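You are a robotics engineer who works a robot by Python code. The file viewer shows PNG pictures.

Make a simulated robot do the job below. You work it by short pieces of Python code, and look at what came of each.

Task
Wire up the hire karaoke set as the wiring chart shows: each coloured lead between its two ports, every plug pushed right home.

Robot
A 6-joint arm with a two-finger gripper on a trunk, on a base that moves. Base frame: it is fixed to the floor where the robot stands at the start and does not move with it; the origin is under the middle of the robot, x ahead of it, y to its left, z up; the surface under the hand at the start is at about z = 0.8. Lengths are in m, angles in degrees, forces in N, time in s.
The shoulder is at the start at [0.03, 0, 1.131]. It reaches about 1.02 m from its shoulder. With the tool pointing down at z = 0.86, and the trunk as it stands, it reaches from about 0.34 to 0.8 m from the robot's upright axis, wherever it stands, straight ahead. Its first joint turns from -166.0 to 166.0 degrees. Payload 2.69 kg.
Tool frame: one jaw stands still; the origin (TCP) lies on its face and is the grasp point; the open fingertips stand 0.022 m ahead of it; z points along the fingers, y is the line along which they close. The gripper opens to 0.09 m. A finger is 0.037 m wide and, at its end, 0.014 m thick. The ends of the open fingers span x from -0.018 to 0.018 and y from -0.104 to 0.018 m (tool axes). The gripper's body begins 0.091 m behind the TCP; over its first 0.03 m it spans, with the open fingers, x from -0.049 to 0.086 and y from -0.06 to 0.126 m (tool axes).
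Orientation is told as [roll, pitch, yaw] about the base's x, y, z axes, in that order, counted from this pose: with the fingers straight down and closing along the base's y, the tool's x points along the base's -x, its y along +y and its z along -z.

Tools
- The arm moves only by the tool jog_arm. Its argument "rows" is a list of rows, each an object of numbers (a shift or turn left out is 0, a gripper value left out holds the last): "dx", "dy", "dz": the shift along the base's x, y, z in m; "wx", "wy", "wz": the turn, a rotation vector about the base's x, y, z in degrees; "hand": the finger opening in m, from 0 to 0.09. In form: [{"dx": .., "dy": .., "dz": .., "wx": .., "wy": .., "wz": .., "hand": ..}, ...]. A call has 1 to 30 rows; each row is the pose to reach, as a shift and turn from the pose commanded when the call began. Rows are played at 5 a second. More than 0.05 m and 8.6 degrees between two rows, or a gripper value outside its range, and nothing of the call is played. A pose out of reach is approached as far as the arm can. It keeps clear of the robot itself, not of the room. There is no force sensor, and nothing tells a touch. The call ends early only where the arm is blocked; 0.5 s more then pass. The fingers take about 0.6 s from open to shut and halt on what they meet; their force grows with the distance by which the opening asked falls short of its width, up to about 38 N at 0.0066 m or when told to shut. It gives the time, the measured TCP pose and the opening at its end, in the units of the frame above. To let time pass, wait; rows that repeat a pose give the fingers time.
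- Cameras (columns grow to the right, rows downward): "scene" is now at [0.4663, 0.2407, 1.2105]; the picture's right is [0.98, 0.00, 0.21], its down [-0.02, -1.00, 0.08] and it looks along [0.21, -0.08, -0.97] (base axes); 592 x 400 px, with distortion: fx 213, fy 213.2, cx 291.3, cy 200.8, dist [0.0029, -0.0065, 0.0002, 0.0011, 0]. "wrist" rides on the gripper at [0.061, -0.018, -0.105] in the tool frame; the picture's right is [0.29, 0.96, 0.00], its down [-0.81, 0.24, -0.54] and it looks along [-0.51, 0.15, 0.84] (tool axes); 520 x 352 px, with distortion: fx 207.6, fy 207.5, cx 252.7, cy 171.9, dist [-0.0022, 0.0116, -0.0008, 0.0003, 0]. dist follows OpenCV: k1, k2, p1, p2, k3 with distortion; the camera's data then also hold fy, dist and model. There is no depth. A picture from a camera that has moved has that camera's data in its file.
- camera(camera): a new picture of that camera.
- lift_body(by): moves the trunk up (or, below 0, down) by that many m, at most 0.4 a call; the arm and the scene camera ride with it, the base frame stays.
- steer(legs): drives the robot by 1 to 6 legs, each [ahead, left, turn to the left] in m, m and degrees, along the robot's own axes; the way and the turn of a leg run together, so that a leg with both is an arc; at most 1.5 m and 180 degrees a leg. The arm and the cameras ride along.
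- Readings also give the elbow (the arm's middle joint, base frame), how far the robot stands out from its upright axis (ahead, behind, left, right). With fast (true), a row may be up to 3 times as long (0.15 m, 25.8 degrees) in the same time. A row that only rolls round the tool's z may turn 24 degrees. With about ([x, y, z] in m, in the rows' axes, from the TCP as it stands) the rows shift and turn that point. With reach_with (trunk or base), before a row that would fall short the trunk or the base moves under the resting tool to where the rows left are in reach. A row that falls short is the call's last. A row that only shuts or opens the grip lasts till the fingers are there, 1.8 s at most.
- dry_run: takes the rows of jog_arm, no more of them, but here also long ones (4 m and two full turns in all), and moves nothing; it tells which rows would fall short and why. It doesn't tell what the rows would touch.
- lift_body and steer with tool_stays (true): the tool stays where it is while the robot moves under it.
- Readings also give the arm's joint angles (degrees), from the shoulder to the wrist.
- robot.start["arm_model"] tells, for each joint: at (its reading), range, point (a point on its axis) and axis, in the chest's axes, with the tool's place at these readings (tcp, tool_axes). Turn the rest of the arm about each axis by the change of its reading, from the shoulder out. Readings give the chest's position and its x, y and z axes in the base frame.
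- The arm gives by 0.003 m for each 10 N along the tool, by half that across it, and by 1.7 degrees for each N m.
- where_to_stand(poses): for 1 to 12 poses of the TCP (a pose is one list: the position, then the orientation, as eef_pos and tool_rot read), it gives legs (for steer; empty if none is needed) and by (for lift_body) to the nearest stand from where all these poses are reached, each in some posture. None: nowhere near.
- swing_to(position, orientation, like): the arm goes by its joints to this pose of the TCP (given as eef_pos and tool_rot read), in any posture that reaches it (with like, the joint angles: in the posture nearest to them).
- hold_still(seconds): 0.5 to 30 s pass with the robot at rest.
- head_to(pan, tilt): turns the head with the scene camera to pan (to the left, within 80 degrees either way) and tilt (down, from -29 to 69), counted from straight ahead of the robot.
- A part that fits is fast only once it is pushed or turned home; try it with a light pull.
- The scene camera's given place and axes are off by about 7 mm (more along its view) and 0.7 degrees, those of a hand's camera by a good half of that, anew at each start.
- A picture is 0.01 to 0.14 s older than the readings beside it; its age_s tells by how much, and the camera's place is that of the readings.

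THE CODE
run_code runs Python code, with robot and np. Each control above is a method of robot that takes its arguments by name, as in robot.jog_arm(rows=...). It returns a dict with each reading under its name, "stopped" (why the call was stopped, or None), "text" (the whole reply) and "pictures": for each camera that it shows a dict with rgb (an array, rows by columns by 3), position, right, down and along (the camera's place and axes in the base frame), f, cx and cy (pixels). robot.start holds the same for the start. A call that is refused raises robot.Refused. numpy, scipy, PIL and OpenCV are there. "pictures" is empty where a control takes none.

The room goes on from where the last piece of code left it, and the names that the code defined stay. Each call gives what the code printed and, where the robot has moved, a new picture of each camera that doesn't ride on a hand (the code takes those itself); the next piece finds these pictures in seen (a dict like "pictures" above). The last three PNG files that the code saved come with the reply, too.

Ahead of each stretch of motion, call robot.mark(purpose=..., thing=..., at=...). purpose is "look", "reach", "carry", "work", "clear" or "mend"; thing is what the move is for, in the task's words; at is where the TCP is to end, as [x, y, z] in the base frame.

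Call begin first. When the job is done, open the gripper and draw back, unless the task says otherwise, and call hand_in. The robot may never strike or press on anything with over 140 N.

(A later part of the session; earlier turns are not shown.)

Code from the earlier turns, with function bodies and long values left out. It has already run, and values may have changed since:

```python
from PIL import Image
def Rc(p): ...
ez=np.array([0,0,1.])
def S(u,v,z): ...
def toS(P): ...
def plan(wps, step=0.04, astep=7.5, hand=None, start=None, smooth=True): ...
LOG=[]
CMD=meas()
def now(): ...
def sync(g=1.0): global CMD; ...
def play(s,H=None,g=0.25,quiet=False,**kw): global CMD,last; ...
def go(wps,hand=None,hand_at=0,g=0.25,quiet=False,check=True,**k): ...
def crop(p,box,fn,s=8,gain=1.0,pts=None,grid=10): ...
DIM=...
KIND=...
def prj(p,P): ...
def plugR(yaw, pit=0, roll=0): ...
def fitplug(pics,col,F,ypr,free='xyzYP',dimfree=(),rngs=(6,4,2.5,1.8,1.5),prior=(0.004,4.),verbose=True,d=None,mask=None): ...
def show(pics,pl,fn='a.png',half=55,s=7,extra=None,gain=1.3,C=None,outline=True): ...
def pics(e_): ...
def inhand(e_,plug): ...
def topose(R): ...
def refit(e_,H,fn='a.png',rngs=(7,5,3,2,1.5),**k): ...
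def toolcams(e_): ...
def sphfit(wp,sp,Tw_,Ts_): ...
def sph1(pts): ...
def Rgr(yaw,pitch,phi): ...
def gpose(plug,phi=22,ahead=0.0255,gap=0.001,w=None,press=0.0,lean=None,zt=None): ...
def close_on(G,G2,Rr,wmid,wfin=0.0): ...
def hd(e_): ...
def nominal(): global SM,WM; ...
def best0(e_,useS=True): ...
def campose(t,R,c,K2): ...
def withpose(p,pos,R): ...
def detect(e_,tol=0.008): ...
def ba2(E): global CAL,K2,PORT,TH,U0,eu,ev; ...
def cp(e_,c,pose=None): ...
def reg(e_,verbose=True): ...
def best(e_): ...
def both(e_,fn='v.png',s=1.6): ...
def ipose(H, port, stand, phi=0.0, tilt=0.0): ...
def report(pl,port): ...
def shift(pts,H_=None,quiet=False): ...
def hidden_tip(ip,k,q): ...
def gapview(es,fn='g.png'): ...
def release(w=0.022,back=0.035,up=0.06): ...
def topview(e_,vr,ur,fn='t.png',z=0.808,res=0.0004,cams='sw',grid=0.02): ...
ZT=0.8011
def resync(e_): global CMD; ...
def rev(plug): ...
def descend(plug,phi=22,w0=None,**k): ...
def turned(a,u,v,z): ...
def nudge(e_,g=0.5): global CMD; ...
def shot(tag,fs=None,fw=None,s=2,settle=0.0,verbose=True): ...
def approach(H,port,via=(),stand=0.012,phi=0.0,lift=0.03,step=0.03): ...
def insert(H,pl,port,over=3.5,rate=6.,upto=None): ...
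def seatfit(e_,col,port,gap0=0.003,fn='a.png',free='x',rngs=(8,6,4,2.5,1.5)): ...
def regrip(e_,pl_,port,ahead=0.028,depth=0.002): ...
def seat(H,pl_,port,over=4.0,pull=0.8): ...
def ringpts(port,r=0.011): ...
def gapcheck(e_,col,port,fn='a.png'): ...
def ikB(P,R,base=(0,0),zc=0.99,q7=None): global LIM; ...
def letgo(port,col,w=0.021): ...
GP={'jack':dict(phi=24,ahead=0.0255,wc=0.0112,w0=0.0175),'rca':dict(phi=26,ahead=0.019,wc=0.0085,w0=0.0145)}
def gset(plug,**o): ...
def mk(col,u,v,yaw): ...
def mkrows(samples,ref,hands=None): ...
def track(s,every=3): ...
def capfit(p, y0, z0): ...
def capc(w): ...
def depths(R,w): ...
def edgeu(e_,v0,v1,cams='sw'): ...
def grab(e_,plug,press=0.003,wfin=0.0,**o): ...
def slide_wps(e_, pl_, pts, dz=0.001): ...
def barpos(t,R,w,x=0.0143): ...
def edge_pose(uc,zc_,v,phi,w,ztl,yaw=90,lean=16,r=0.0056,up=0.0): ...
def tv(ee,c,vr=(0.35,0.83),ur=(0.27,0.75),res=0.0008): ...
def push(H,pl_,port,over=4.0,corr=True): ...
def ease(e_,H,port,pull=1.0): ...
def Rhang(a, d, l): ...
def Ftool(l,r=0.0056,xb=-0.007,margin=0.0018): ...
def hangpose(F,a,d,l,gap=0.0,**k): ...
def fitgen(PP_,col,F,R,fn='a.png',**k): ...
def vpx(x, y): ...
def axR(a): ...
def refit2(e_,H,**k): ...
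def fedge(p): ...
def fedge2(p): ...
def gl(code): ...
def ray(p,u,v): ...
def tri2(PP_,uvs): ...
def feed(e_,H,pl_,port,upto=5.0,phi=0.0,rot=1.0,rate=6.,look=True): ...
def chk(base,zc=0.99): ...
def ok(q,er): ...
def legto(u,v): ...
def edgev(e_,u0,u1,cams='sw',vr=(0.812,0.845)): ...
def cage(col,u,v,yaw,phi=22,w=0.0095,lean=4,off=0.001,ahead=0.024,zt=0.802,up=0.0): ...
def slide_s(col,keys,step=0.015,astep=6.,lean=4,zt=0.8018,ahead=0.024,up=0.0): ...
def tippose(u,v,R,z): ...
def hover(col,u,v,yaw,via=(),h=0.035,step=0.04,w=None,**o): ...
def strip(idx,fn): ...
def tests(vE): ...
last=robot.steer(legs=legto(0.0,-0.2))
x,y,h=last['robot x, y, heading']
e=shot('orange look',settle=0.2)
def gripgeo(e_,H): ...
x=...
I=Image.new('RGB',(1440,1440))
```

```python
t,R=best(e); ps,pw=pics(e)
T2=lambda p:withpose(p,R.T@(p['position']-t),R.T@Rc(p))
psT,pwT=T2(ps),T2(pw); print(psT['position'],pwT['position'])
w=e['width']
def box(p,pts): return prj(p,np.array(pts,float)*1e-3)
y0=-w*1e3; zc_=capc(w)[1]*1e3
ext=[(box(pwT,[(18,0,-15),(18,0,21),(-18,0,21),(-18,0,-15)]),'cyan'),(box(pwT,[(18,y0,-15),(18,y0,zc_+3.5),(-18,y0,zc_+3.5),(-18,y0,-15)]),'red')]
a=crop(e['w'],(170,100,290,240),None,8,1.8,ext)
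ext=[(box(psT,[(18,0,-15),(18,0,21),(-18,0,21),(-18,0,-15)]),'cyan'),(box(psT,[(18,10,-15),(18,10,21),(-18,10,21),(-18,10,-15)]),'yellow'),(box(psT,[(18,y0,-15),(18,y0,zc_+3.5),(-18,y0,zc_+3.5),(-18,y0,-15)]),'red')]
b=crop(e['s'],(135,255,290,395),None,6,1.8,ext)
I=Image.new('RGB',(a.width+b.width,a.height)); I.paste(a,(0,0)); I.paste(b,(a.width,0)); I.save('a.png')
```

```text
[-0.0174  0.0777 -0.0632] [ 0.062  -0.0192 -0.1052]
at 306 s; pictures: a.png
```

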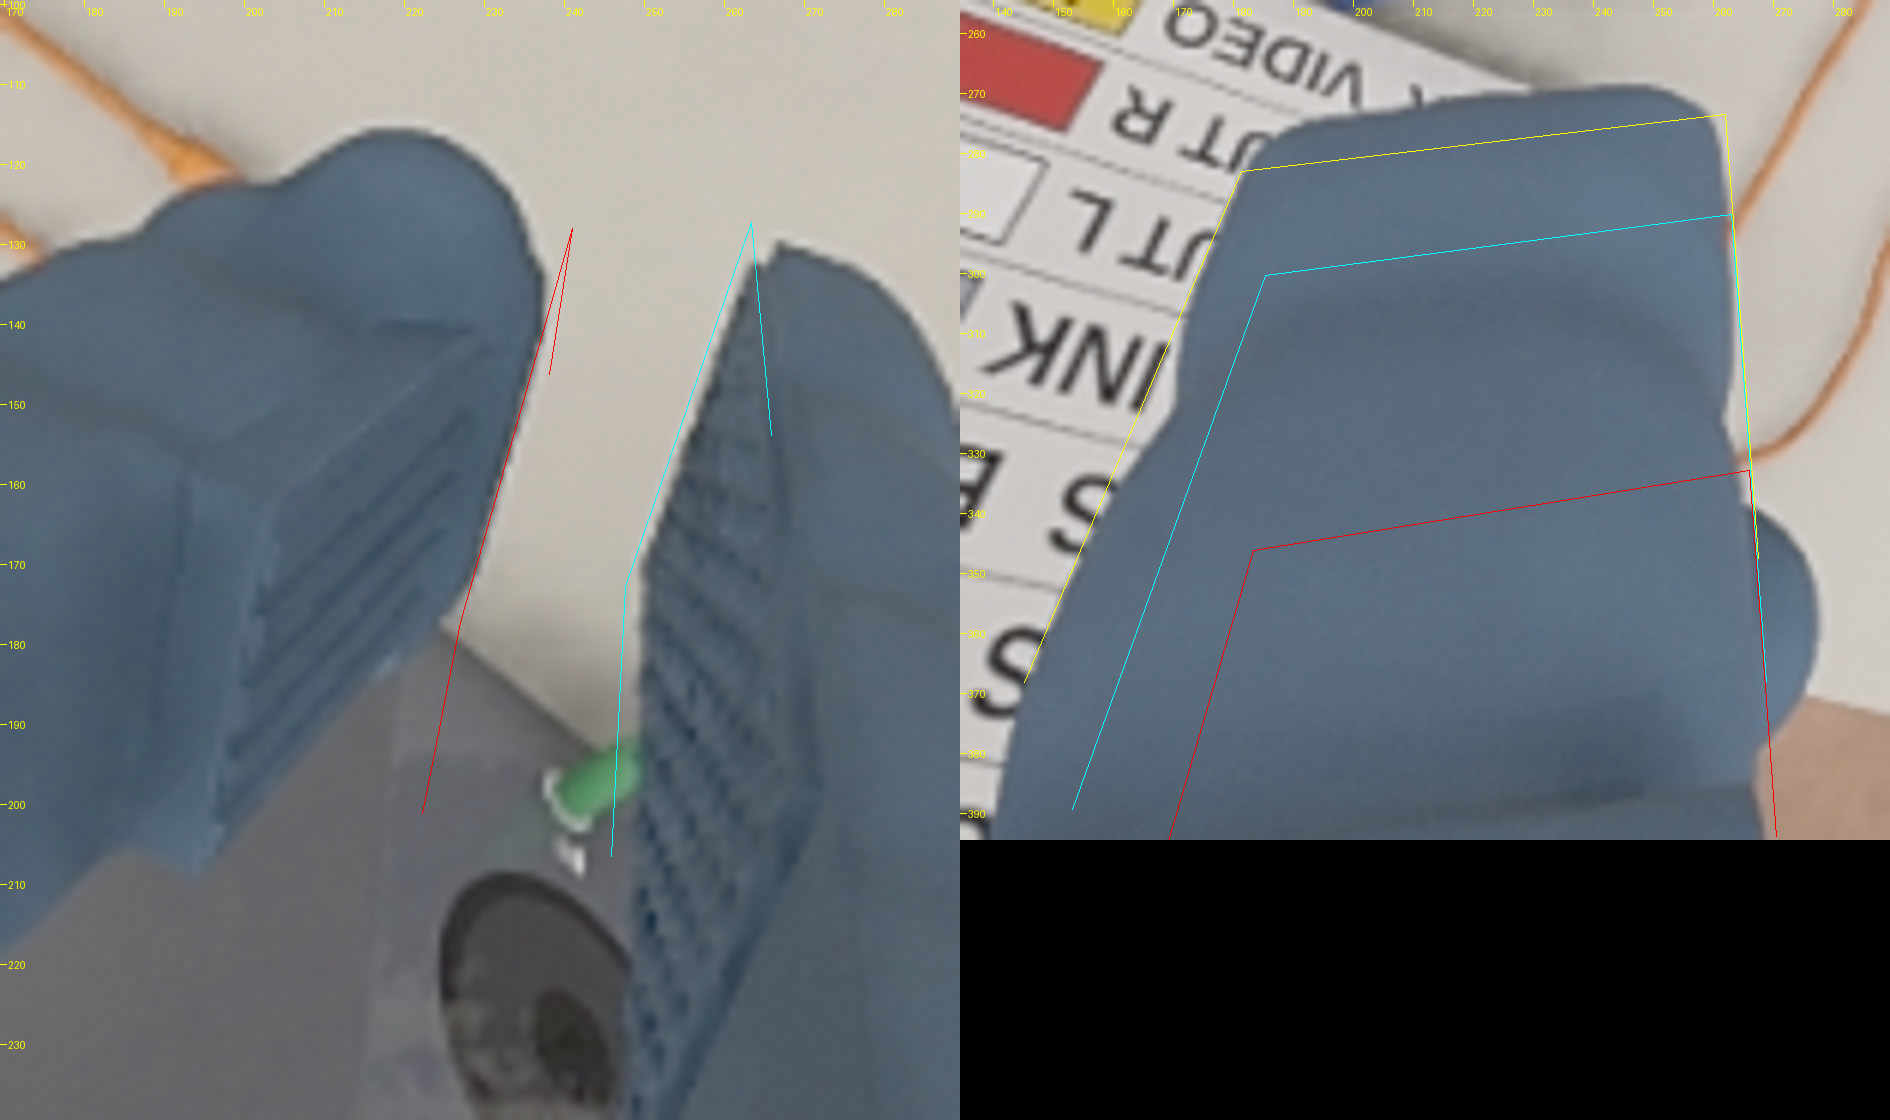

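```python
for l in (16,22,28):
    for w in (0.0080,0.0088):
        ph=np.arange(10,30,0.1); dd=np.array([np.subtract(*depths(Rgr(0,l,p_),w)) for p_ in ph]); print(l,w,'both touch at phi %.1f'%ph[np.argmin(abs(dd))])
GP['rca']=dict(phi=21,ahead=0.0205,wc=0.0085,w0=0.0145,lean=22)
p0=fitplug(pics(e),'orange',mk('orange',0.679,-0.213,95)['F'],[95,0,0],free='xyY',rngs=(6,4,3,2),prior=(0.006,5.))
G,G2,Rr,ax,g=gset(p0); print(toS(G2)); track(plan([(G+ax*0.075,Rr),(G+ax*0.035,Rr),(G2,Rr)]))
```

```text
16 0.008 both touch at phi 23.5
16 0.0088 both touch at phi 22.2
22 0.008 both touch at phi 22.6
22 0.0088 both touch at phi 21.5
28 0.008 both touch at phi 21.4
28 0.0088 both touch at phi 20.3
orange F [ 0.6795 -0.2133  0.8067] ypr [96.7  0.   0. ] tip [ 0.6779 -0.1998  0.8067] {} n [(34, 14), (9, 0)] med 0.15
[ 0.6831 -0.2336  0.8241]
0 [ 0.549 -0.26   1.077] [  4.  16.   0.  88.  10.  77. -51.] 0.0
3 [ 0.609 -0.249  1.01 ] [  3.  32.   0.  76.  15.  82. -72.] 0.0
6 [ 0.668 -0.238  0.943] [  2.  50.   0.  55.  17.  94. -89.] 0.0
9 [ 0.697 -0.232  0.864] [   1.   67.    0.   36.   16.  103. -101.] 0.0
11 [ 0.683 -0.234  0.824] [   1.   65.    0.   45.   16.   95. -103.] 0.0
at 306 s; pictures: none, as the robot has not moved
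```

```python
GP['rca']['phi']=21.5
G,G2,Rr,ax,g=gset(p0)
robot.mark(purpose='reach',thing='orange lead, plug',at=G2.tolist())
go([(S(0.665,-0.232,0.92),Rr),(G+ax*0.028,Rr)],hand=0.0145,g=0)
e=shot('orange hover',settle=0.3); both(e)
pl=fitplug(pics(e),'orange',p0['F'],p0['ypr'],free='xyzY',rngs=(10,7,5,3,2,1.5),prior=(0.006,5.)); show(pics(e),pl,half=55,s=7)
```

```text
t 309.4 uvz [ 0.694  -0.2332  0.8554] err mm [ 0.9 -0.8  1.7] aerr 0.29 w 0.014 q [1.4, 65.4, 0.0, 39.8, 16.3, 100.6, -101.5] zc 0.9911
  reg {'s': [], 'w': []} rms 0.00 d [0. 0. 0.] vs cmd [ 0.9 -0.3  1.2]
orange F [ 0.6799 -0.2141  0.8064] ypr [96.3  0.   0. ] tip [ 0.6784 -0.2006  0.8064] {} n [(66, 41), (87, 16)] med 0.14
at 309 s; pictures: scene, v.png, a.png
```

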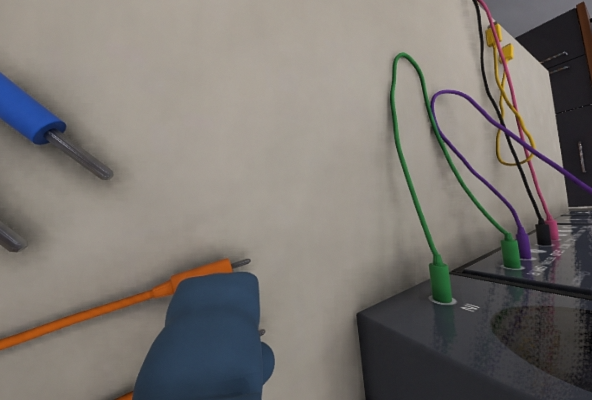

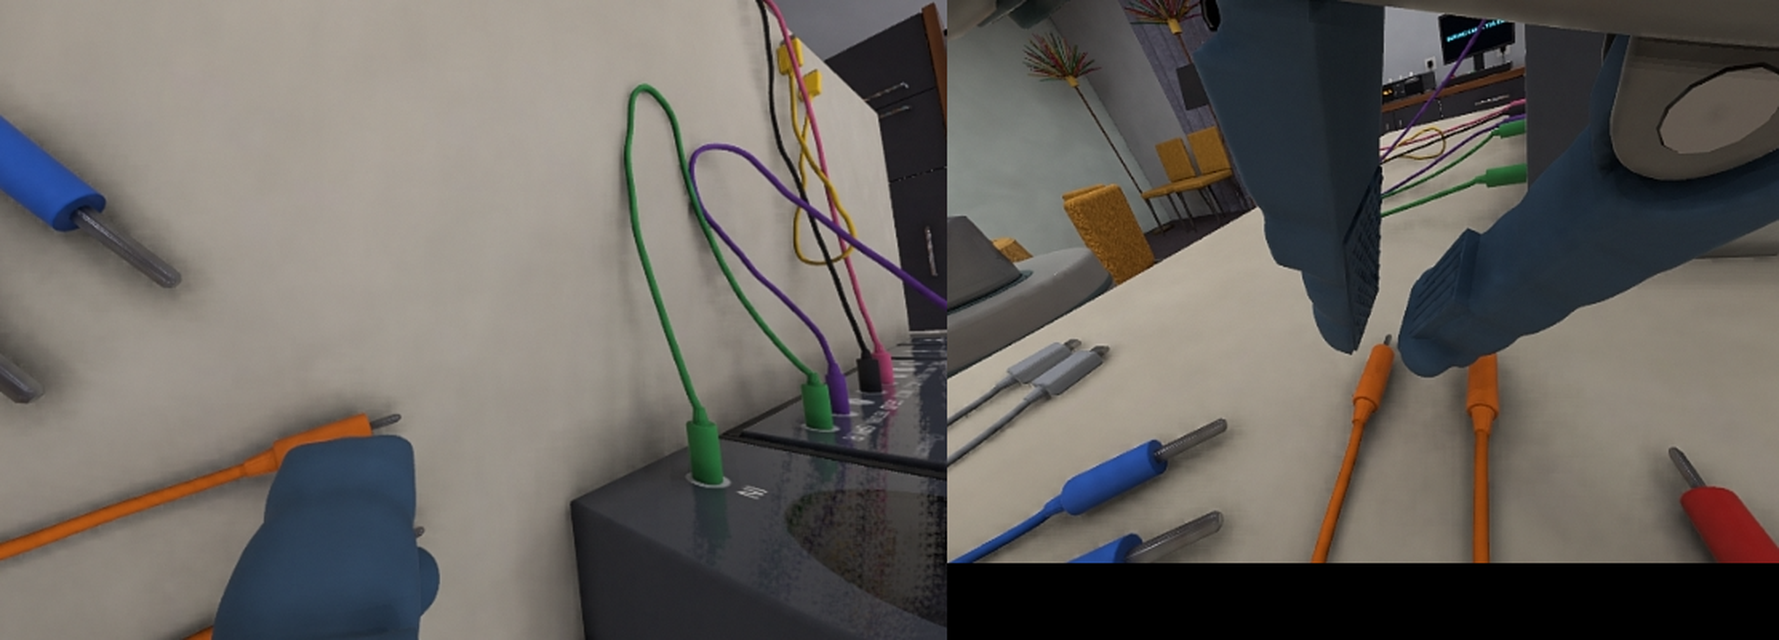

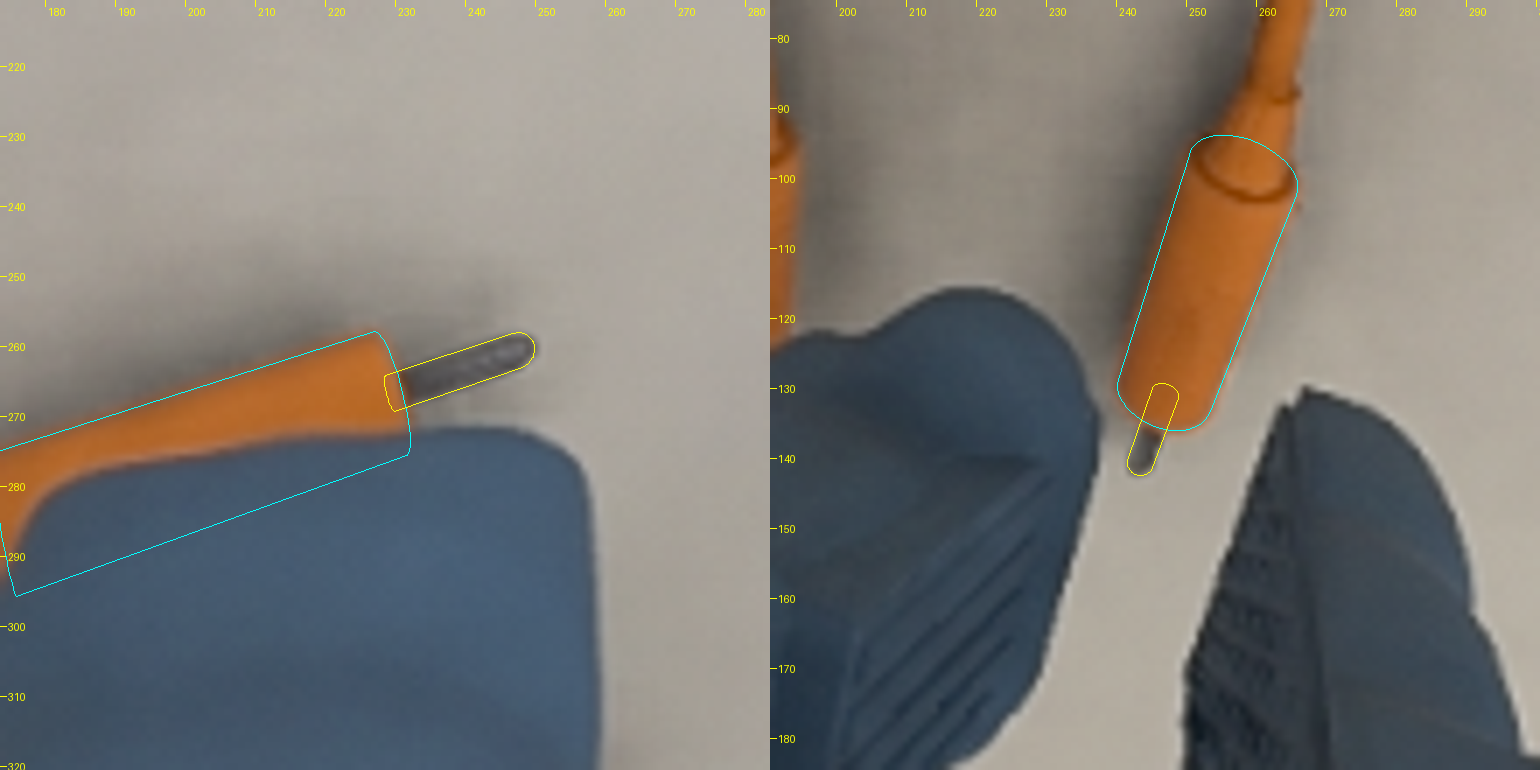

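```python
def down2(e_,plug,press=0.002,w1=0.0097,**o):
    nudge(e_,0.7); d_=plug['d']; mid=plug['F']-plug['R'][:,0]*d_['L']/2
    zt=0.5*(ZT+min(max(mid[2]-d_.get('h',d_['r']),ZT-0.002),ZT+0.002)); G,G2,Rr,ax,g=gset(plug,zt=o.pop('zt',zt),**o)
    s=plan([(G,Rr)],step=0.014); d=G2-G; G3=G2-ez*press
    s+=[(G+d*0.6,Rr),(G2-ez*press*.5,Rr),(G3,Rr)]
    play(s,[g['w0']]*(len(s)-4)+[w1]*4,g=0)
    e2_=shot(plug['col']+' caged'); Hh=inhand(e2_,plug); Hh,pl_=refit(e2_,Hh,rngs=(4,3,2,1.5),prior=(0.003,2.)); gripgeo(e2_,Hh)
    return e2_,Hh,pl_
e,H,pl=down2(e,pl)
```

```text
t 310.9 uvz [ 0.6838 -0.2345  0.8238] err mm [ 0.3 -0.2  2. ] aerr 0.36 w 0.0101 q [1.6, 64.3, 0.0, 46.9, 16.0, 94.6, -103.4] zc 0.9912
  reg {'s': [], 'w': []} rms 0.00 d [0. 0. 0.] vs cmd [-0.2  0.5  2.4]
orange F [ 0.6804 -0.2139  0.8063] ypr [95.6  0.1  0. ] tip [ 0.6791 -0.2004  0.8063] {} n [(0, 35), (53, 12)] med 0.19
  in tool F [-12.3  -6.   23.2] lean 21.7 side -0.9
   w 10.1  cap gap 3.1 at x 14.3 s -31.0 angle 27  q [16.5 -5.5 11.7]  tips z 0.8012 0.8004
at 311 s; pictures: scene, a.png
```

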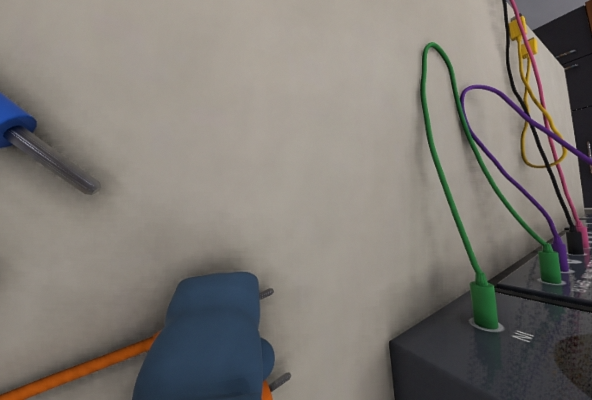

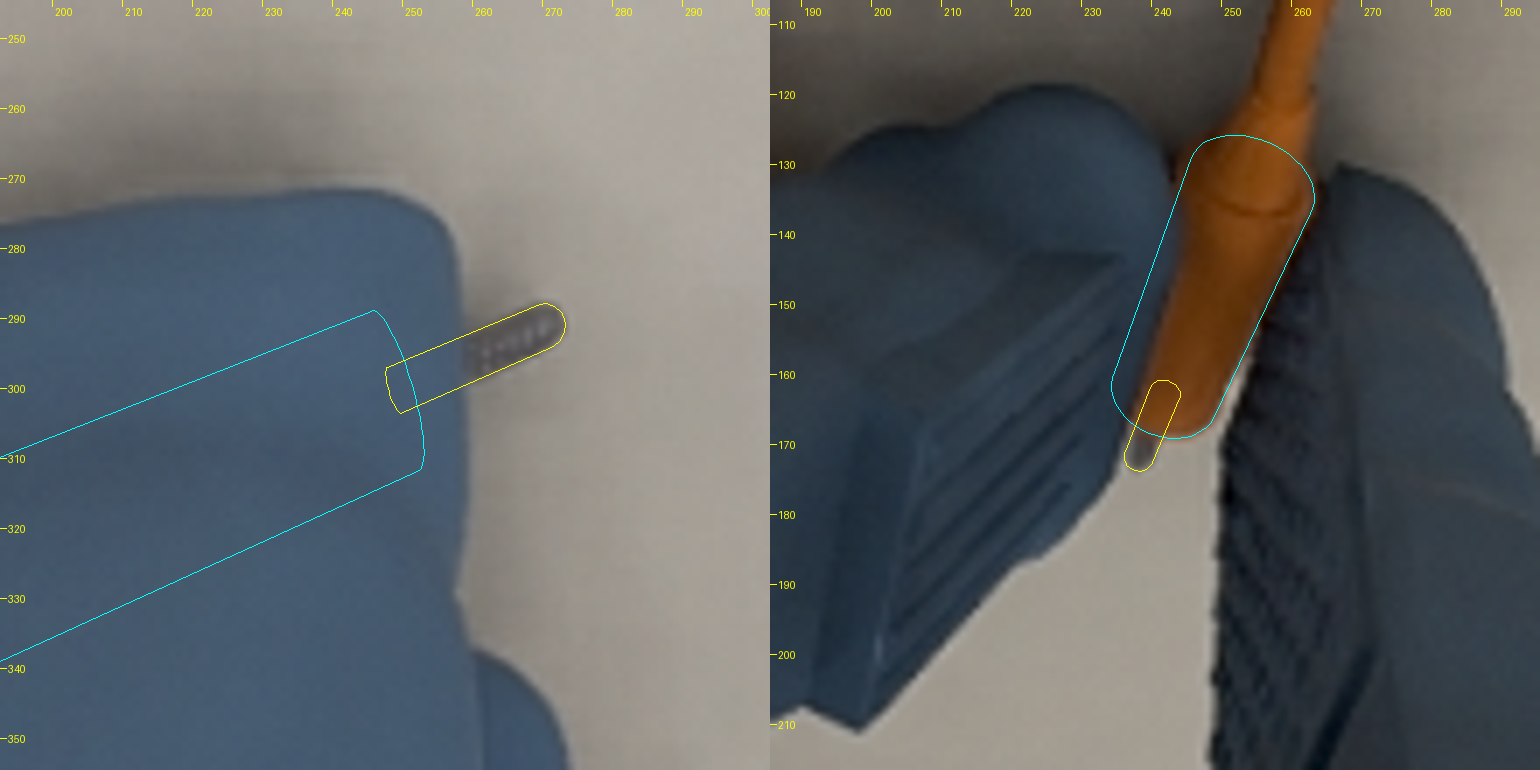

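```python
last=robot.jog_arm(rows=[{'hand':0.0062},{'hand':0.0}]); print(last['width'])
e=shot('orange closed'); H,pl=refit(e,H,rngs=(3,2,1.5),prior=(0.003,2.)); gripgeo(e,H)
```

```text
0.0065
  reg {'s': [], 'w': []} rms 0.00 d [0. 0. 0.] vs cmd [-0.6  0.5  2.4]
orange F [ 0.6805 -0.214   0.8074] ypr [93.1  1.2  0. ] tip [ 0.6798 -0.2004  0.8077] {} n [(0, 37), (51, 4)] med 0.17
  in tool F [-12.6  -5.9  22.1] lean 19.8 side -2.5
   w 6.5  cap gap 1.3 at x 14.3 s -31.0 angle 35  q [16.5 -4.6 11.6]  tips z 0.8013 0.8028
at 312 s; pictures: scene, a.png
```

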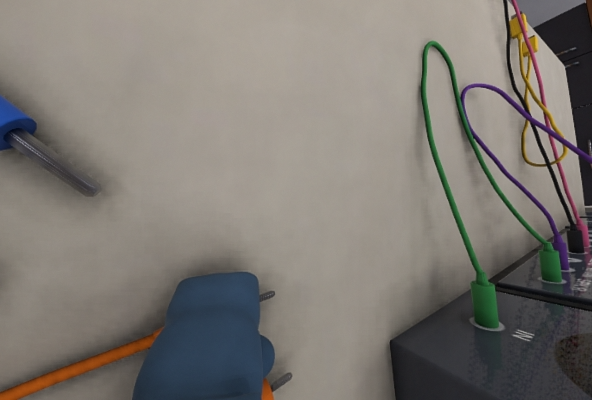

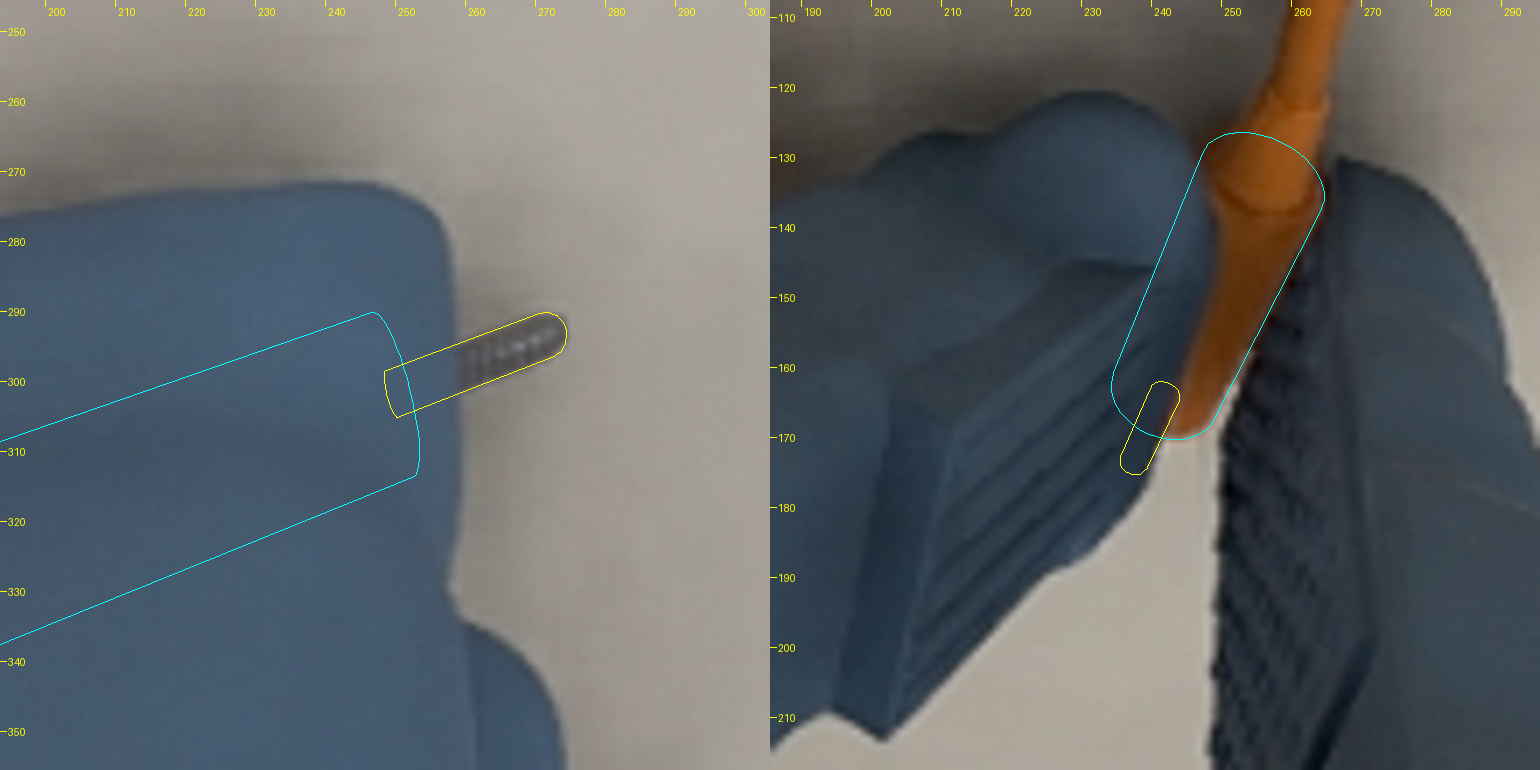

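```python
robot.mark(purpose='carry',thing='orange lead to AMP SEND',at=ipose(H,'SEND',0.012)[0].tolist())
shift([(0,0,3),(0,0.5,7),(0,1,12)])
e=shot('orange lifted',settle=0.6); print(last['width']); H,pl=refit(e,H,rngs=(3,2,1.5),prior=(0.003,2.)); gripgeo(e,H)
last=robot.hold_still(seconds=1.5); e=shot('orange lifted2'); H,pl=refit(e,H,rngs=(3,2,1.5),prior=(0.003,2.)); gripgeo(e,H)
```

```text
t 312.9 uvz [ 0.6829 -0.2344  0.8332] err mm [-0.6 -1.1 -0.6] aerr 0.28 w 0.0002 q [1.6, 63.3, 0.0, 47.5, 16.1, 94.8, -103.1] zc 0.9912
  reg {'s': [], 'w': []} rms 0.00 d [0. 0. 0.] vs cmd [-1.2 -0.2 -0.8]
0.0002
orange F [ 0.6802 -0.2137  0.8138] ypr [92.9  1.2  0. ] tip [ 0.6795 -0.2001  0.8141] {} n [(0, 18), (0, 0)] med 0.11
  in tool F [-11.8  -7.1  24.1] lean 19.8 side -2.6
   w 0.2  cap gap 0.1 at x 14.3 s -31.0 angle 68  q [17.3 -5.6 13.6]  tips z 0.8101 0.8158
  reg {'s': [], 'w': []} rms 0.00 d [0. 0. 0.] vs cmd [-0.7 -0.1 -0.7]
orange F [ 0.6814 -0.2135  0.811 ] ypr [92.9  1.1  0. ] tip [ 0.6807 -0.1999  0.8113] {} n [(0, 19), (0, 0)] med 0.16
  in tool F [-10.9  -8.8  26.3] lean 19.9 side -2.7
   w 0.2  cap gap 1.8 at x 14.3 s -31.0 angle 78  q [18.2 -7.4 15.8]  tips z 0.8102 0.8160
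at 314 s; pictures: scene, a.png
```

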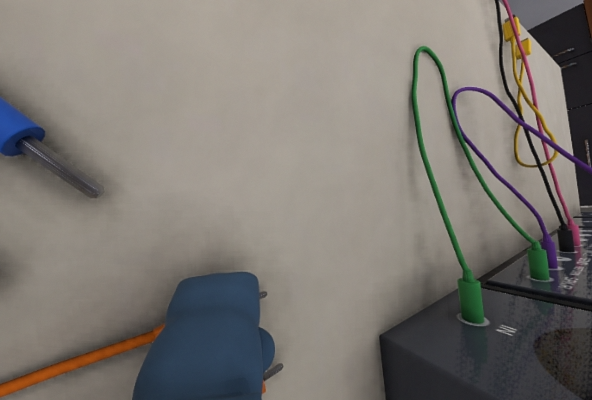

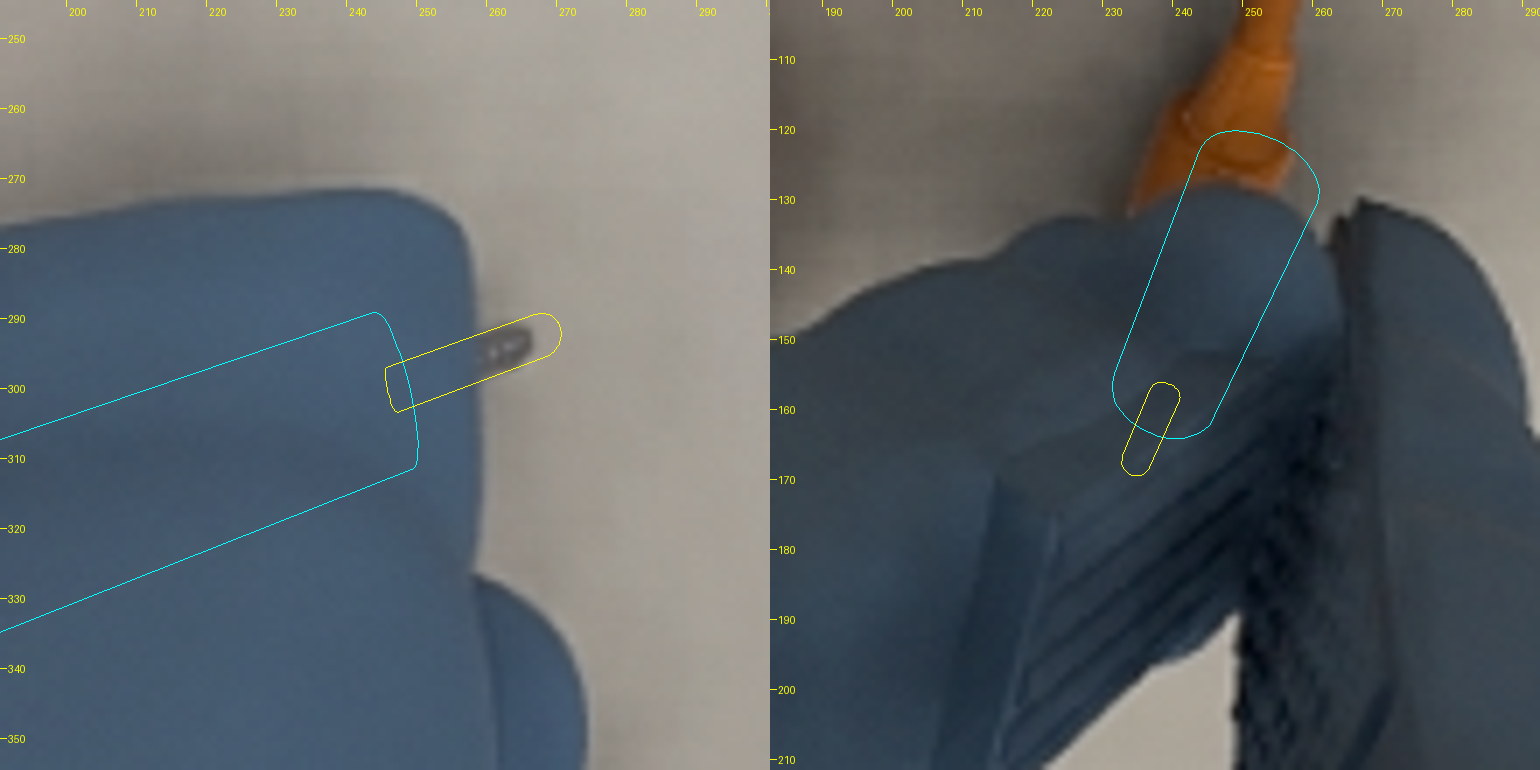

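```python
def hull_pts():
    P=[]
    for x in np.linspace(-0.049,0.086,6):
        for y in np.linspace(-0.06,0.126,8):
            for z in (-0.091,-0.121):
                if x>0.05 and abs(y+0.018)>0.045: continue
                P.append((x,y,z))
    for z in np.arange(-0.14,-0.29,-0.03):
        for a in np.radians(np.arange(0,360,30)): P.append((0.06*np.cos(a),0.06*np.sin(a),z))
    for x in (-0.045,0.01):
        for y in (0.055,0.105): P.append((x,y,-0.055))
    return np.array(P)
HP=hull_pts()
BOX={'spkR':((0.744,-0.104,0.8),(0.9,0.045,1.04)),'stack':((0.744,0.056,0.8),(0.95,0.51,1.09)),'spkL':((0.744,0.52,0.8),(0.9,0.67,1.04)),'pad':((0.744,0.70,0.8),(0.85,0.81,0.945))}
def clear(P,R):
    Q=toS(P+HP@R.T); out={}
    for k,(a,b) in BOX.items():
        d=np.maximum(np.array(a)-Q,Q-np.array(b)); out[k]=np.where(d.max(1)>0,np.linalg.norm(np.maximum(d,0),axis=1),d.max(1)).min()
    k=min(out,key=out.get); return k,round(out[k],3),'minz %.3f'%Q[:,2].min()
keys=[(0.680,-0.214,94),(0.655,-0.193,112),(0.60,-0.155,140),(0.52,-0.10,148),(0.42,-0.035,144),(0.352,0.035,122),(0.322,0.09,100)]
K=[(u,v,y,21.5,0.0085,-0.0005) for u,v,y in keys]
s,_=slide_s('orange',K,step=0.016,astep=5,lean=7,zt=0.8012,ahead=0.026)
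print(len(s)); track(s)
for P,R in s[::3]: print(toS(P).round(3),clear(P,R))
```

```text
36
0 [ 0.68  -0.238  0.821] [  -3.   62.    0.   50.    3.   90. -100.] 0.0
3 [ 0.667 -0.22   0.821] [  -6.   59.    0.   56.   -1.   87. -109.] 0.0
6 [ 0.646 -0.198  0.821] [  -9.   55.    0.   64.   -5.   83. -119.] 0.0
9 [ 0.621 -0.173  0.821] [ -13.   51.    0.   73.   -9.   77. -127.] 0.0
12 [ 0.586 -0.146  0.821] [ -17.   46.    0.   83.  -10.   72. -128.] 0.0
15 [ 0.549 -0.118  0.821] [ -20.   42.    0.   91.  -10.   68. -127.] 0.0
18 [ 0.51  -0.093  0.821] [ -24.   38.    0.   98.   -9.   65. -123.] 0.0
21 [ 0.47  -0.068  0.821] [ -27.   35.    0.  104.   -7.   63. -119.] 0.0
24 [ 0.432 -0.042  0.821] [ -31.   33.    0.  108.   -4.   61. -113.] 0.0
27 [ 0.396 -0.012  0.821] [ -34.   31.    0.  112.    2.   59. -104.] 0.0
30 [0.362 0.019 0.821] [-37.  29.   0. 116.   8.  57. -94.] 0.0
33 [0.336 0.053 0.821] [-39.  28.   0. 119.  16.  53. -83.] 0.0
35 [0.327 0.064 0.821] [-40.  27.   0. 120.  19.  52. -80.] 0.0
[ 0.68  -0.238  0.821] ('spkR', np.float64(0.087), 'minz 0.874')
[ 0.667 -0.22   0.821] ('spkR', np.float64(0.05), 'minz 0.874')
[ 0.646 -0.198  0.821] ('spkR', np.float64(0.016), 'minz 0.874')
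[ 0.621 -0.173  0.821] ('spkR', np.float64(-0.0), 'minz 0.874')
[ 0.586 -0.146  0.821] ('spkR', np.float64(0.02), 'minz 0.874')
[ 0.549 -0.118  0.821] ('spkR', np.float64(0.059), 'minz 0.874')
[ 0.51  -0.093  0.821] ('spkR', np.float64(0.098), 'minz 0.874')
[ 0.47  -0.068  0.821] ('spkR', np.float64(0.137), 'minz 0.874')
[ 0.432 -0.042  0.821] ('spkR', np.float64(0.172), 'minz 0.874')
[ 0.396 -0.012  0.821] ('spkR', np.float64(0.201), 'minz 0.874')
[0.362 0.019 0.821] ('spkR', np.float64(0.228), 'minz 0.874')
[0.336 0.053 0.821] ('stack', np.float64(0.255), 'minz 0.874')
at 314 s; pictures: none, as the robot has not moved
```

```python
keys=[(0.680,-0.214,94),(0.635,-0.196,107),(0.575,-0.158,130),(0.50,-0.098,144),(0.42,-0.035,142),(0.352,0.035,122),(0.322,0.09,100)]
K=[(u,v,y,21.5,0.0085,-0.0005) for u,v,y in keys]
sl,_=slide_s('orange',K,step=0.016,astep=5,lean=7,zt=0.8008,ahead=0.026)
print(min(clear(P,R)[1] for P,R in sl))
p0=fitplug(pics(e),'orange',S(0.6805,-0.214,0.8064),[94,0,0],free='xy',rngs=(4,3,2,1.5),prior=(0.002,2.)); show(pics(e),p0,'b.png')
robot.mark(purpose='mend',thing='orange lead, plug',at=sl[0][0].tolist())
Gw,Rw=cage('orange',0.6805,-0.214,94,21.5,0.0145,7,0.001,0.026,0.8008); Gc,Rc_=cage('orange',0.6805,-0.214,94,21.5,0.0085,7,-0.0003,0.026,0.8008)
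t,R=now(); s=plan([(Gw+ez*0.002,Rw)],astep=6); n=len(s); s+=[(Gw*.5+Gc*.5,Rw),(Gc-ez*0.0005,Rw),(Gc-ez*0.001,Rw)]
play(s,[0.0145]*n+[0.0097]*3,g=0)
last=robot.jog_arm(rows=[{'hand':0.0058}])
e=shot('orange pinched'); H=inhand(e,dict(p0,F=S(0.6805,-0.214,0.8064))); H,pl=refit(e,H,rngs=(4,3,2,1.5),prior=(0.003,2.)); gripgeo(e,H)
```

```text
0.016
orange F [ 0.6835 -0.214   0.8064] ypr [94.  0.  0.] tip [ 0.6826 -0.2005  0.8064] {} n [(0, 23), (27, 0)] med 0.31
t 315.8 uvz [ 0.6822 -0.2402  0.8236] err mm [-0.1 -0.2  3.5] aerr 0.15 w 0.0099 q [-2.3, 61.4, 0.0, 50.8, 3.7, 89.7, -98.2] zc 0.9913
  reg {'s': [], 'w': []} rms 0.00 d [0. 0. 0.] vs cmd [-0.2  0.4  2.4]
orange F [ 0.6815 -0.2141  0.8074] ypr [91.6 -1.7  0. ] tip [ 0.6812 -0.2005  0.807 ] {} n [(44, 52), (48, 19)] med 0.20
  in tool F [-23.7  -6.6  16.4] lean 7.5 side -2.8
   w 7.2  cap gap 1.6 at x 6.4 s -30.9 angle 35  q [ 7.  -5.1 12.4]  tips z 0.8022 0.8039
at 317 s; pictures: scene, b.png, a.png
```

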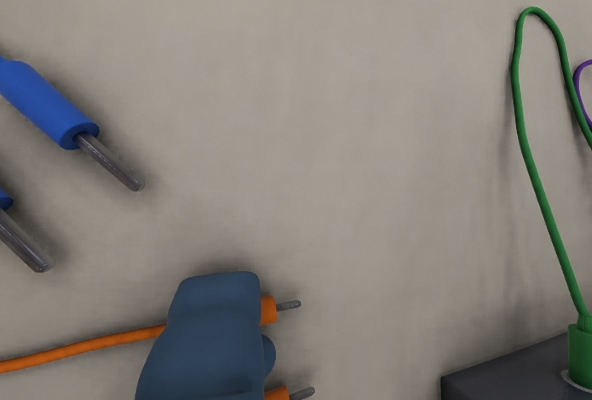

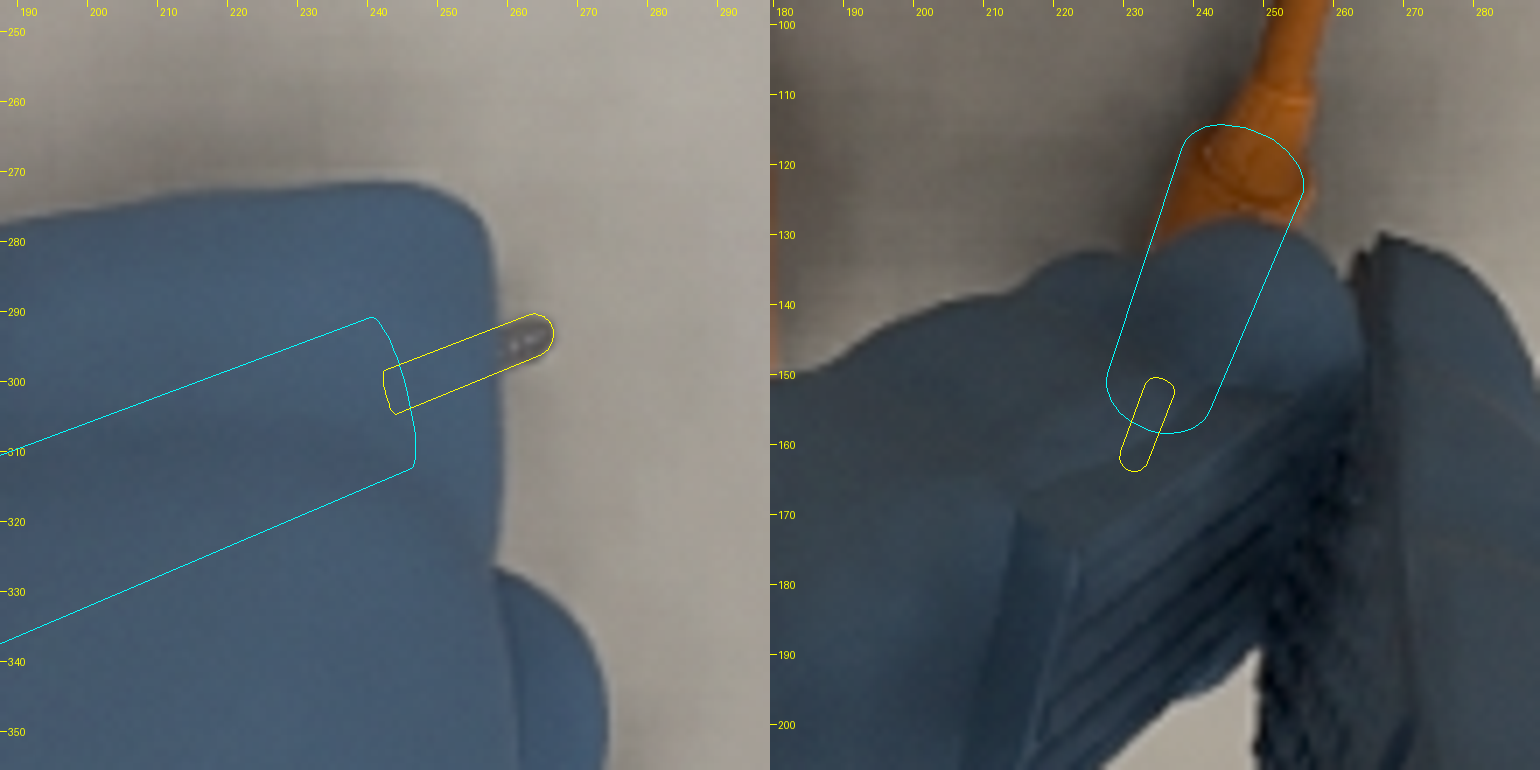

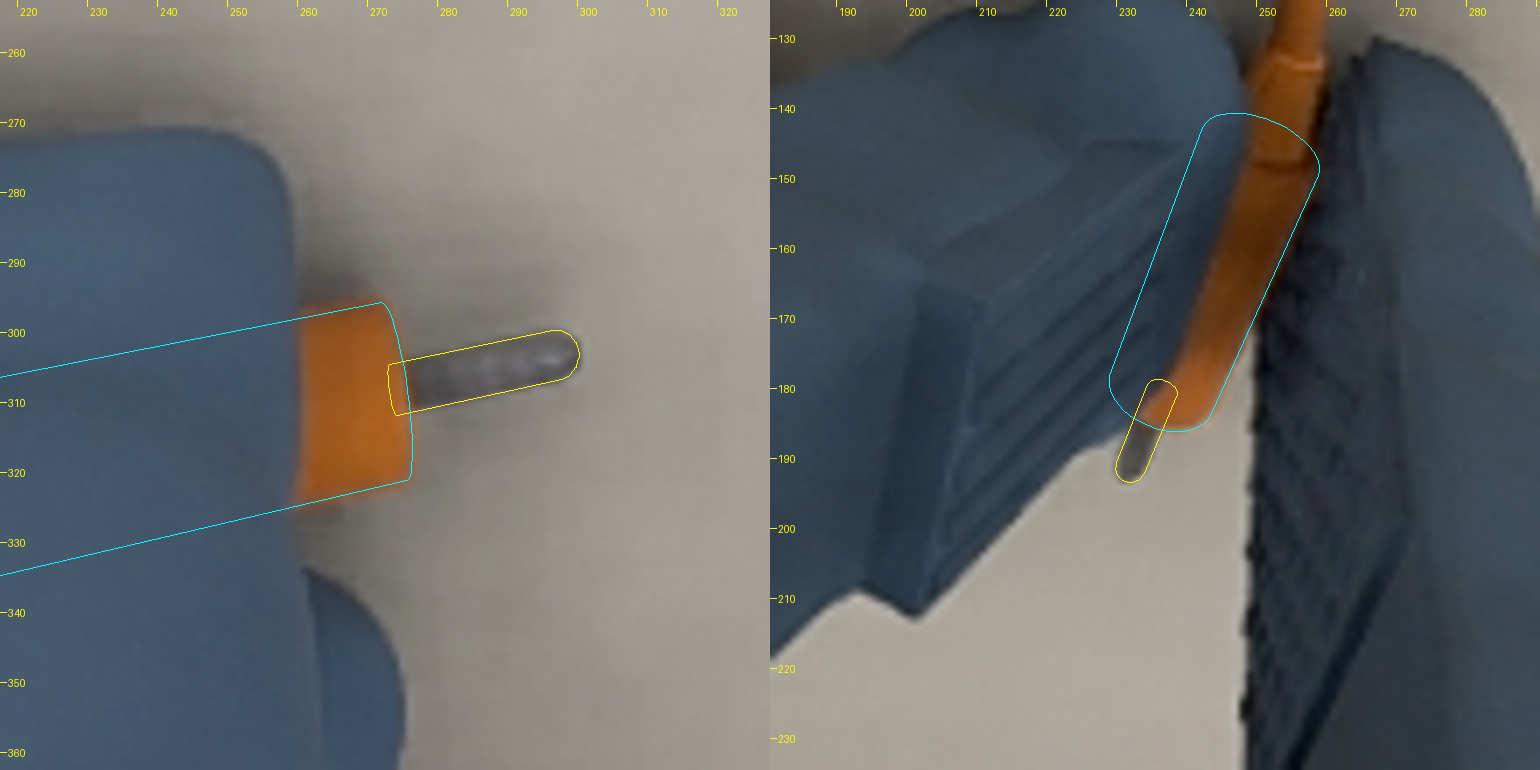

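```python
keys=[(0.6815,-0.214,94),(0.632,-0.197,106),(0.575,-0.16,128),(0.53,-0.123,140)]
K=[(u,v,y,21.5,0.0085,-0.0005) for u,v,y in keys]
sl,_=slide_s('orange',K,step=0.014,astep=5,lean=7,zt=0.8008,ahead=0.026)
print(min(clear(P,R)[1] for P,R in sl),sl[0][0][2],CMD[0][2])
sl=[(np.r_[P[:2],0.8222],R) for P,R in sl]
robot.mark(purpose='carry',thing='orange lead, slid to the table edge for a full grip',at=S(0.29,0.085,0.813).tolist())
play(sl,g=0)
e=shot('orange tow1'); H,pl=refit(e,H,rngs=(7,5,3,2,1.5),prior=(0.005,3.)); gripgeo(e,H); both(e)
```

```text
0.019 0.8210525616172669 0.8200525616172669
t 320.3 uvz [ 0.5498 -0.1381  0.8207] err mm [-0.2  1.5 -1.5] aerr 0.17 w 0.0072 q [-17.6, 41.7, 0.0, 90.7, -8.4, 68.9, -123.5] zc 0.9904
  reg {'s': [], 'w': []} rms 0.00 d [0. 0. 0.] vs cmd [-0.8  1.1 -0.6]
orange F [ 0.5306 -0.121   0.8067] ypr [136.9  -1.2   0. ] tip [ 0.5206 -0.1118  0.8064] {} n [(44, 52), (49, 18)] med 0.22
  in tool F [-23.6  -6.7  16.4] lean 7.1 side -3.2
   w 7.2  cap gap 1.8 at x 7.4 s -31.0 angle 36  q [ 7.1 -5.  12.6]  tips z 0.8014 0.8029
at 320 s; pictures: scene, a.png, v.png
```

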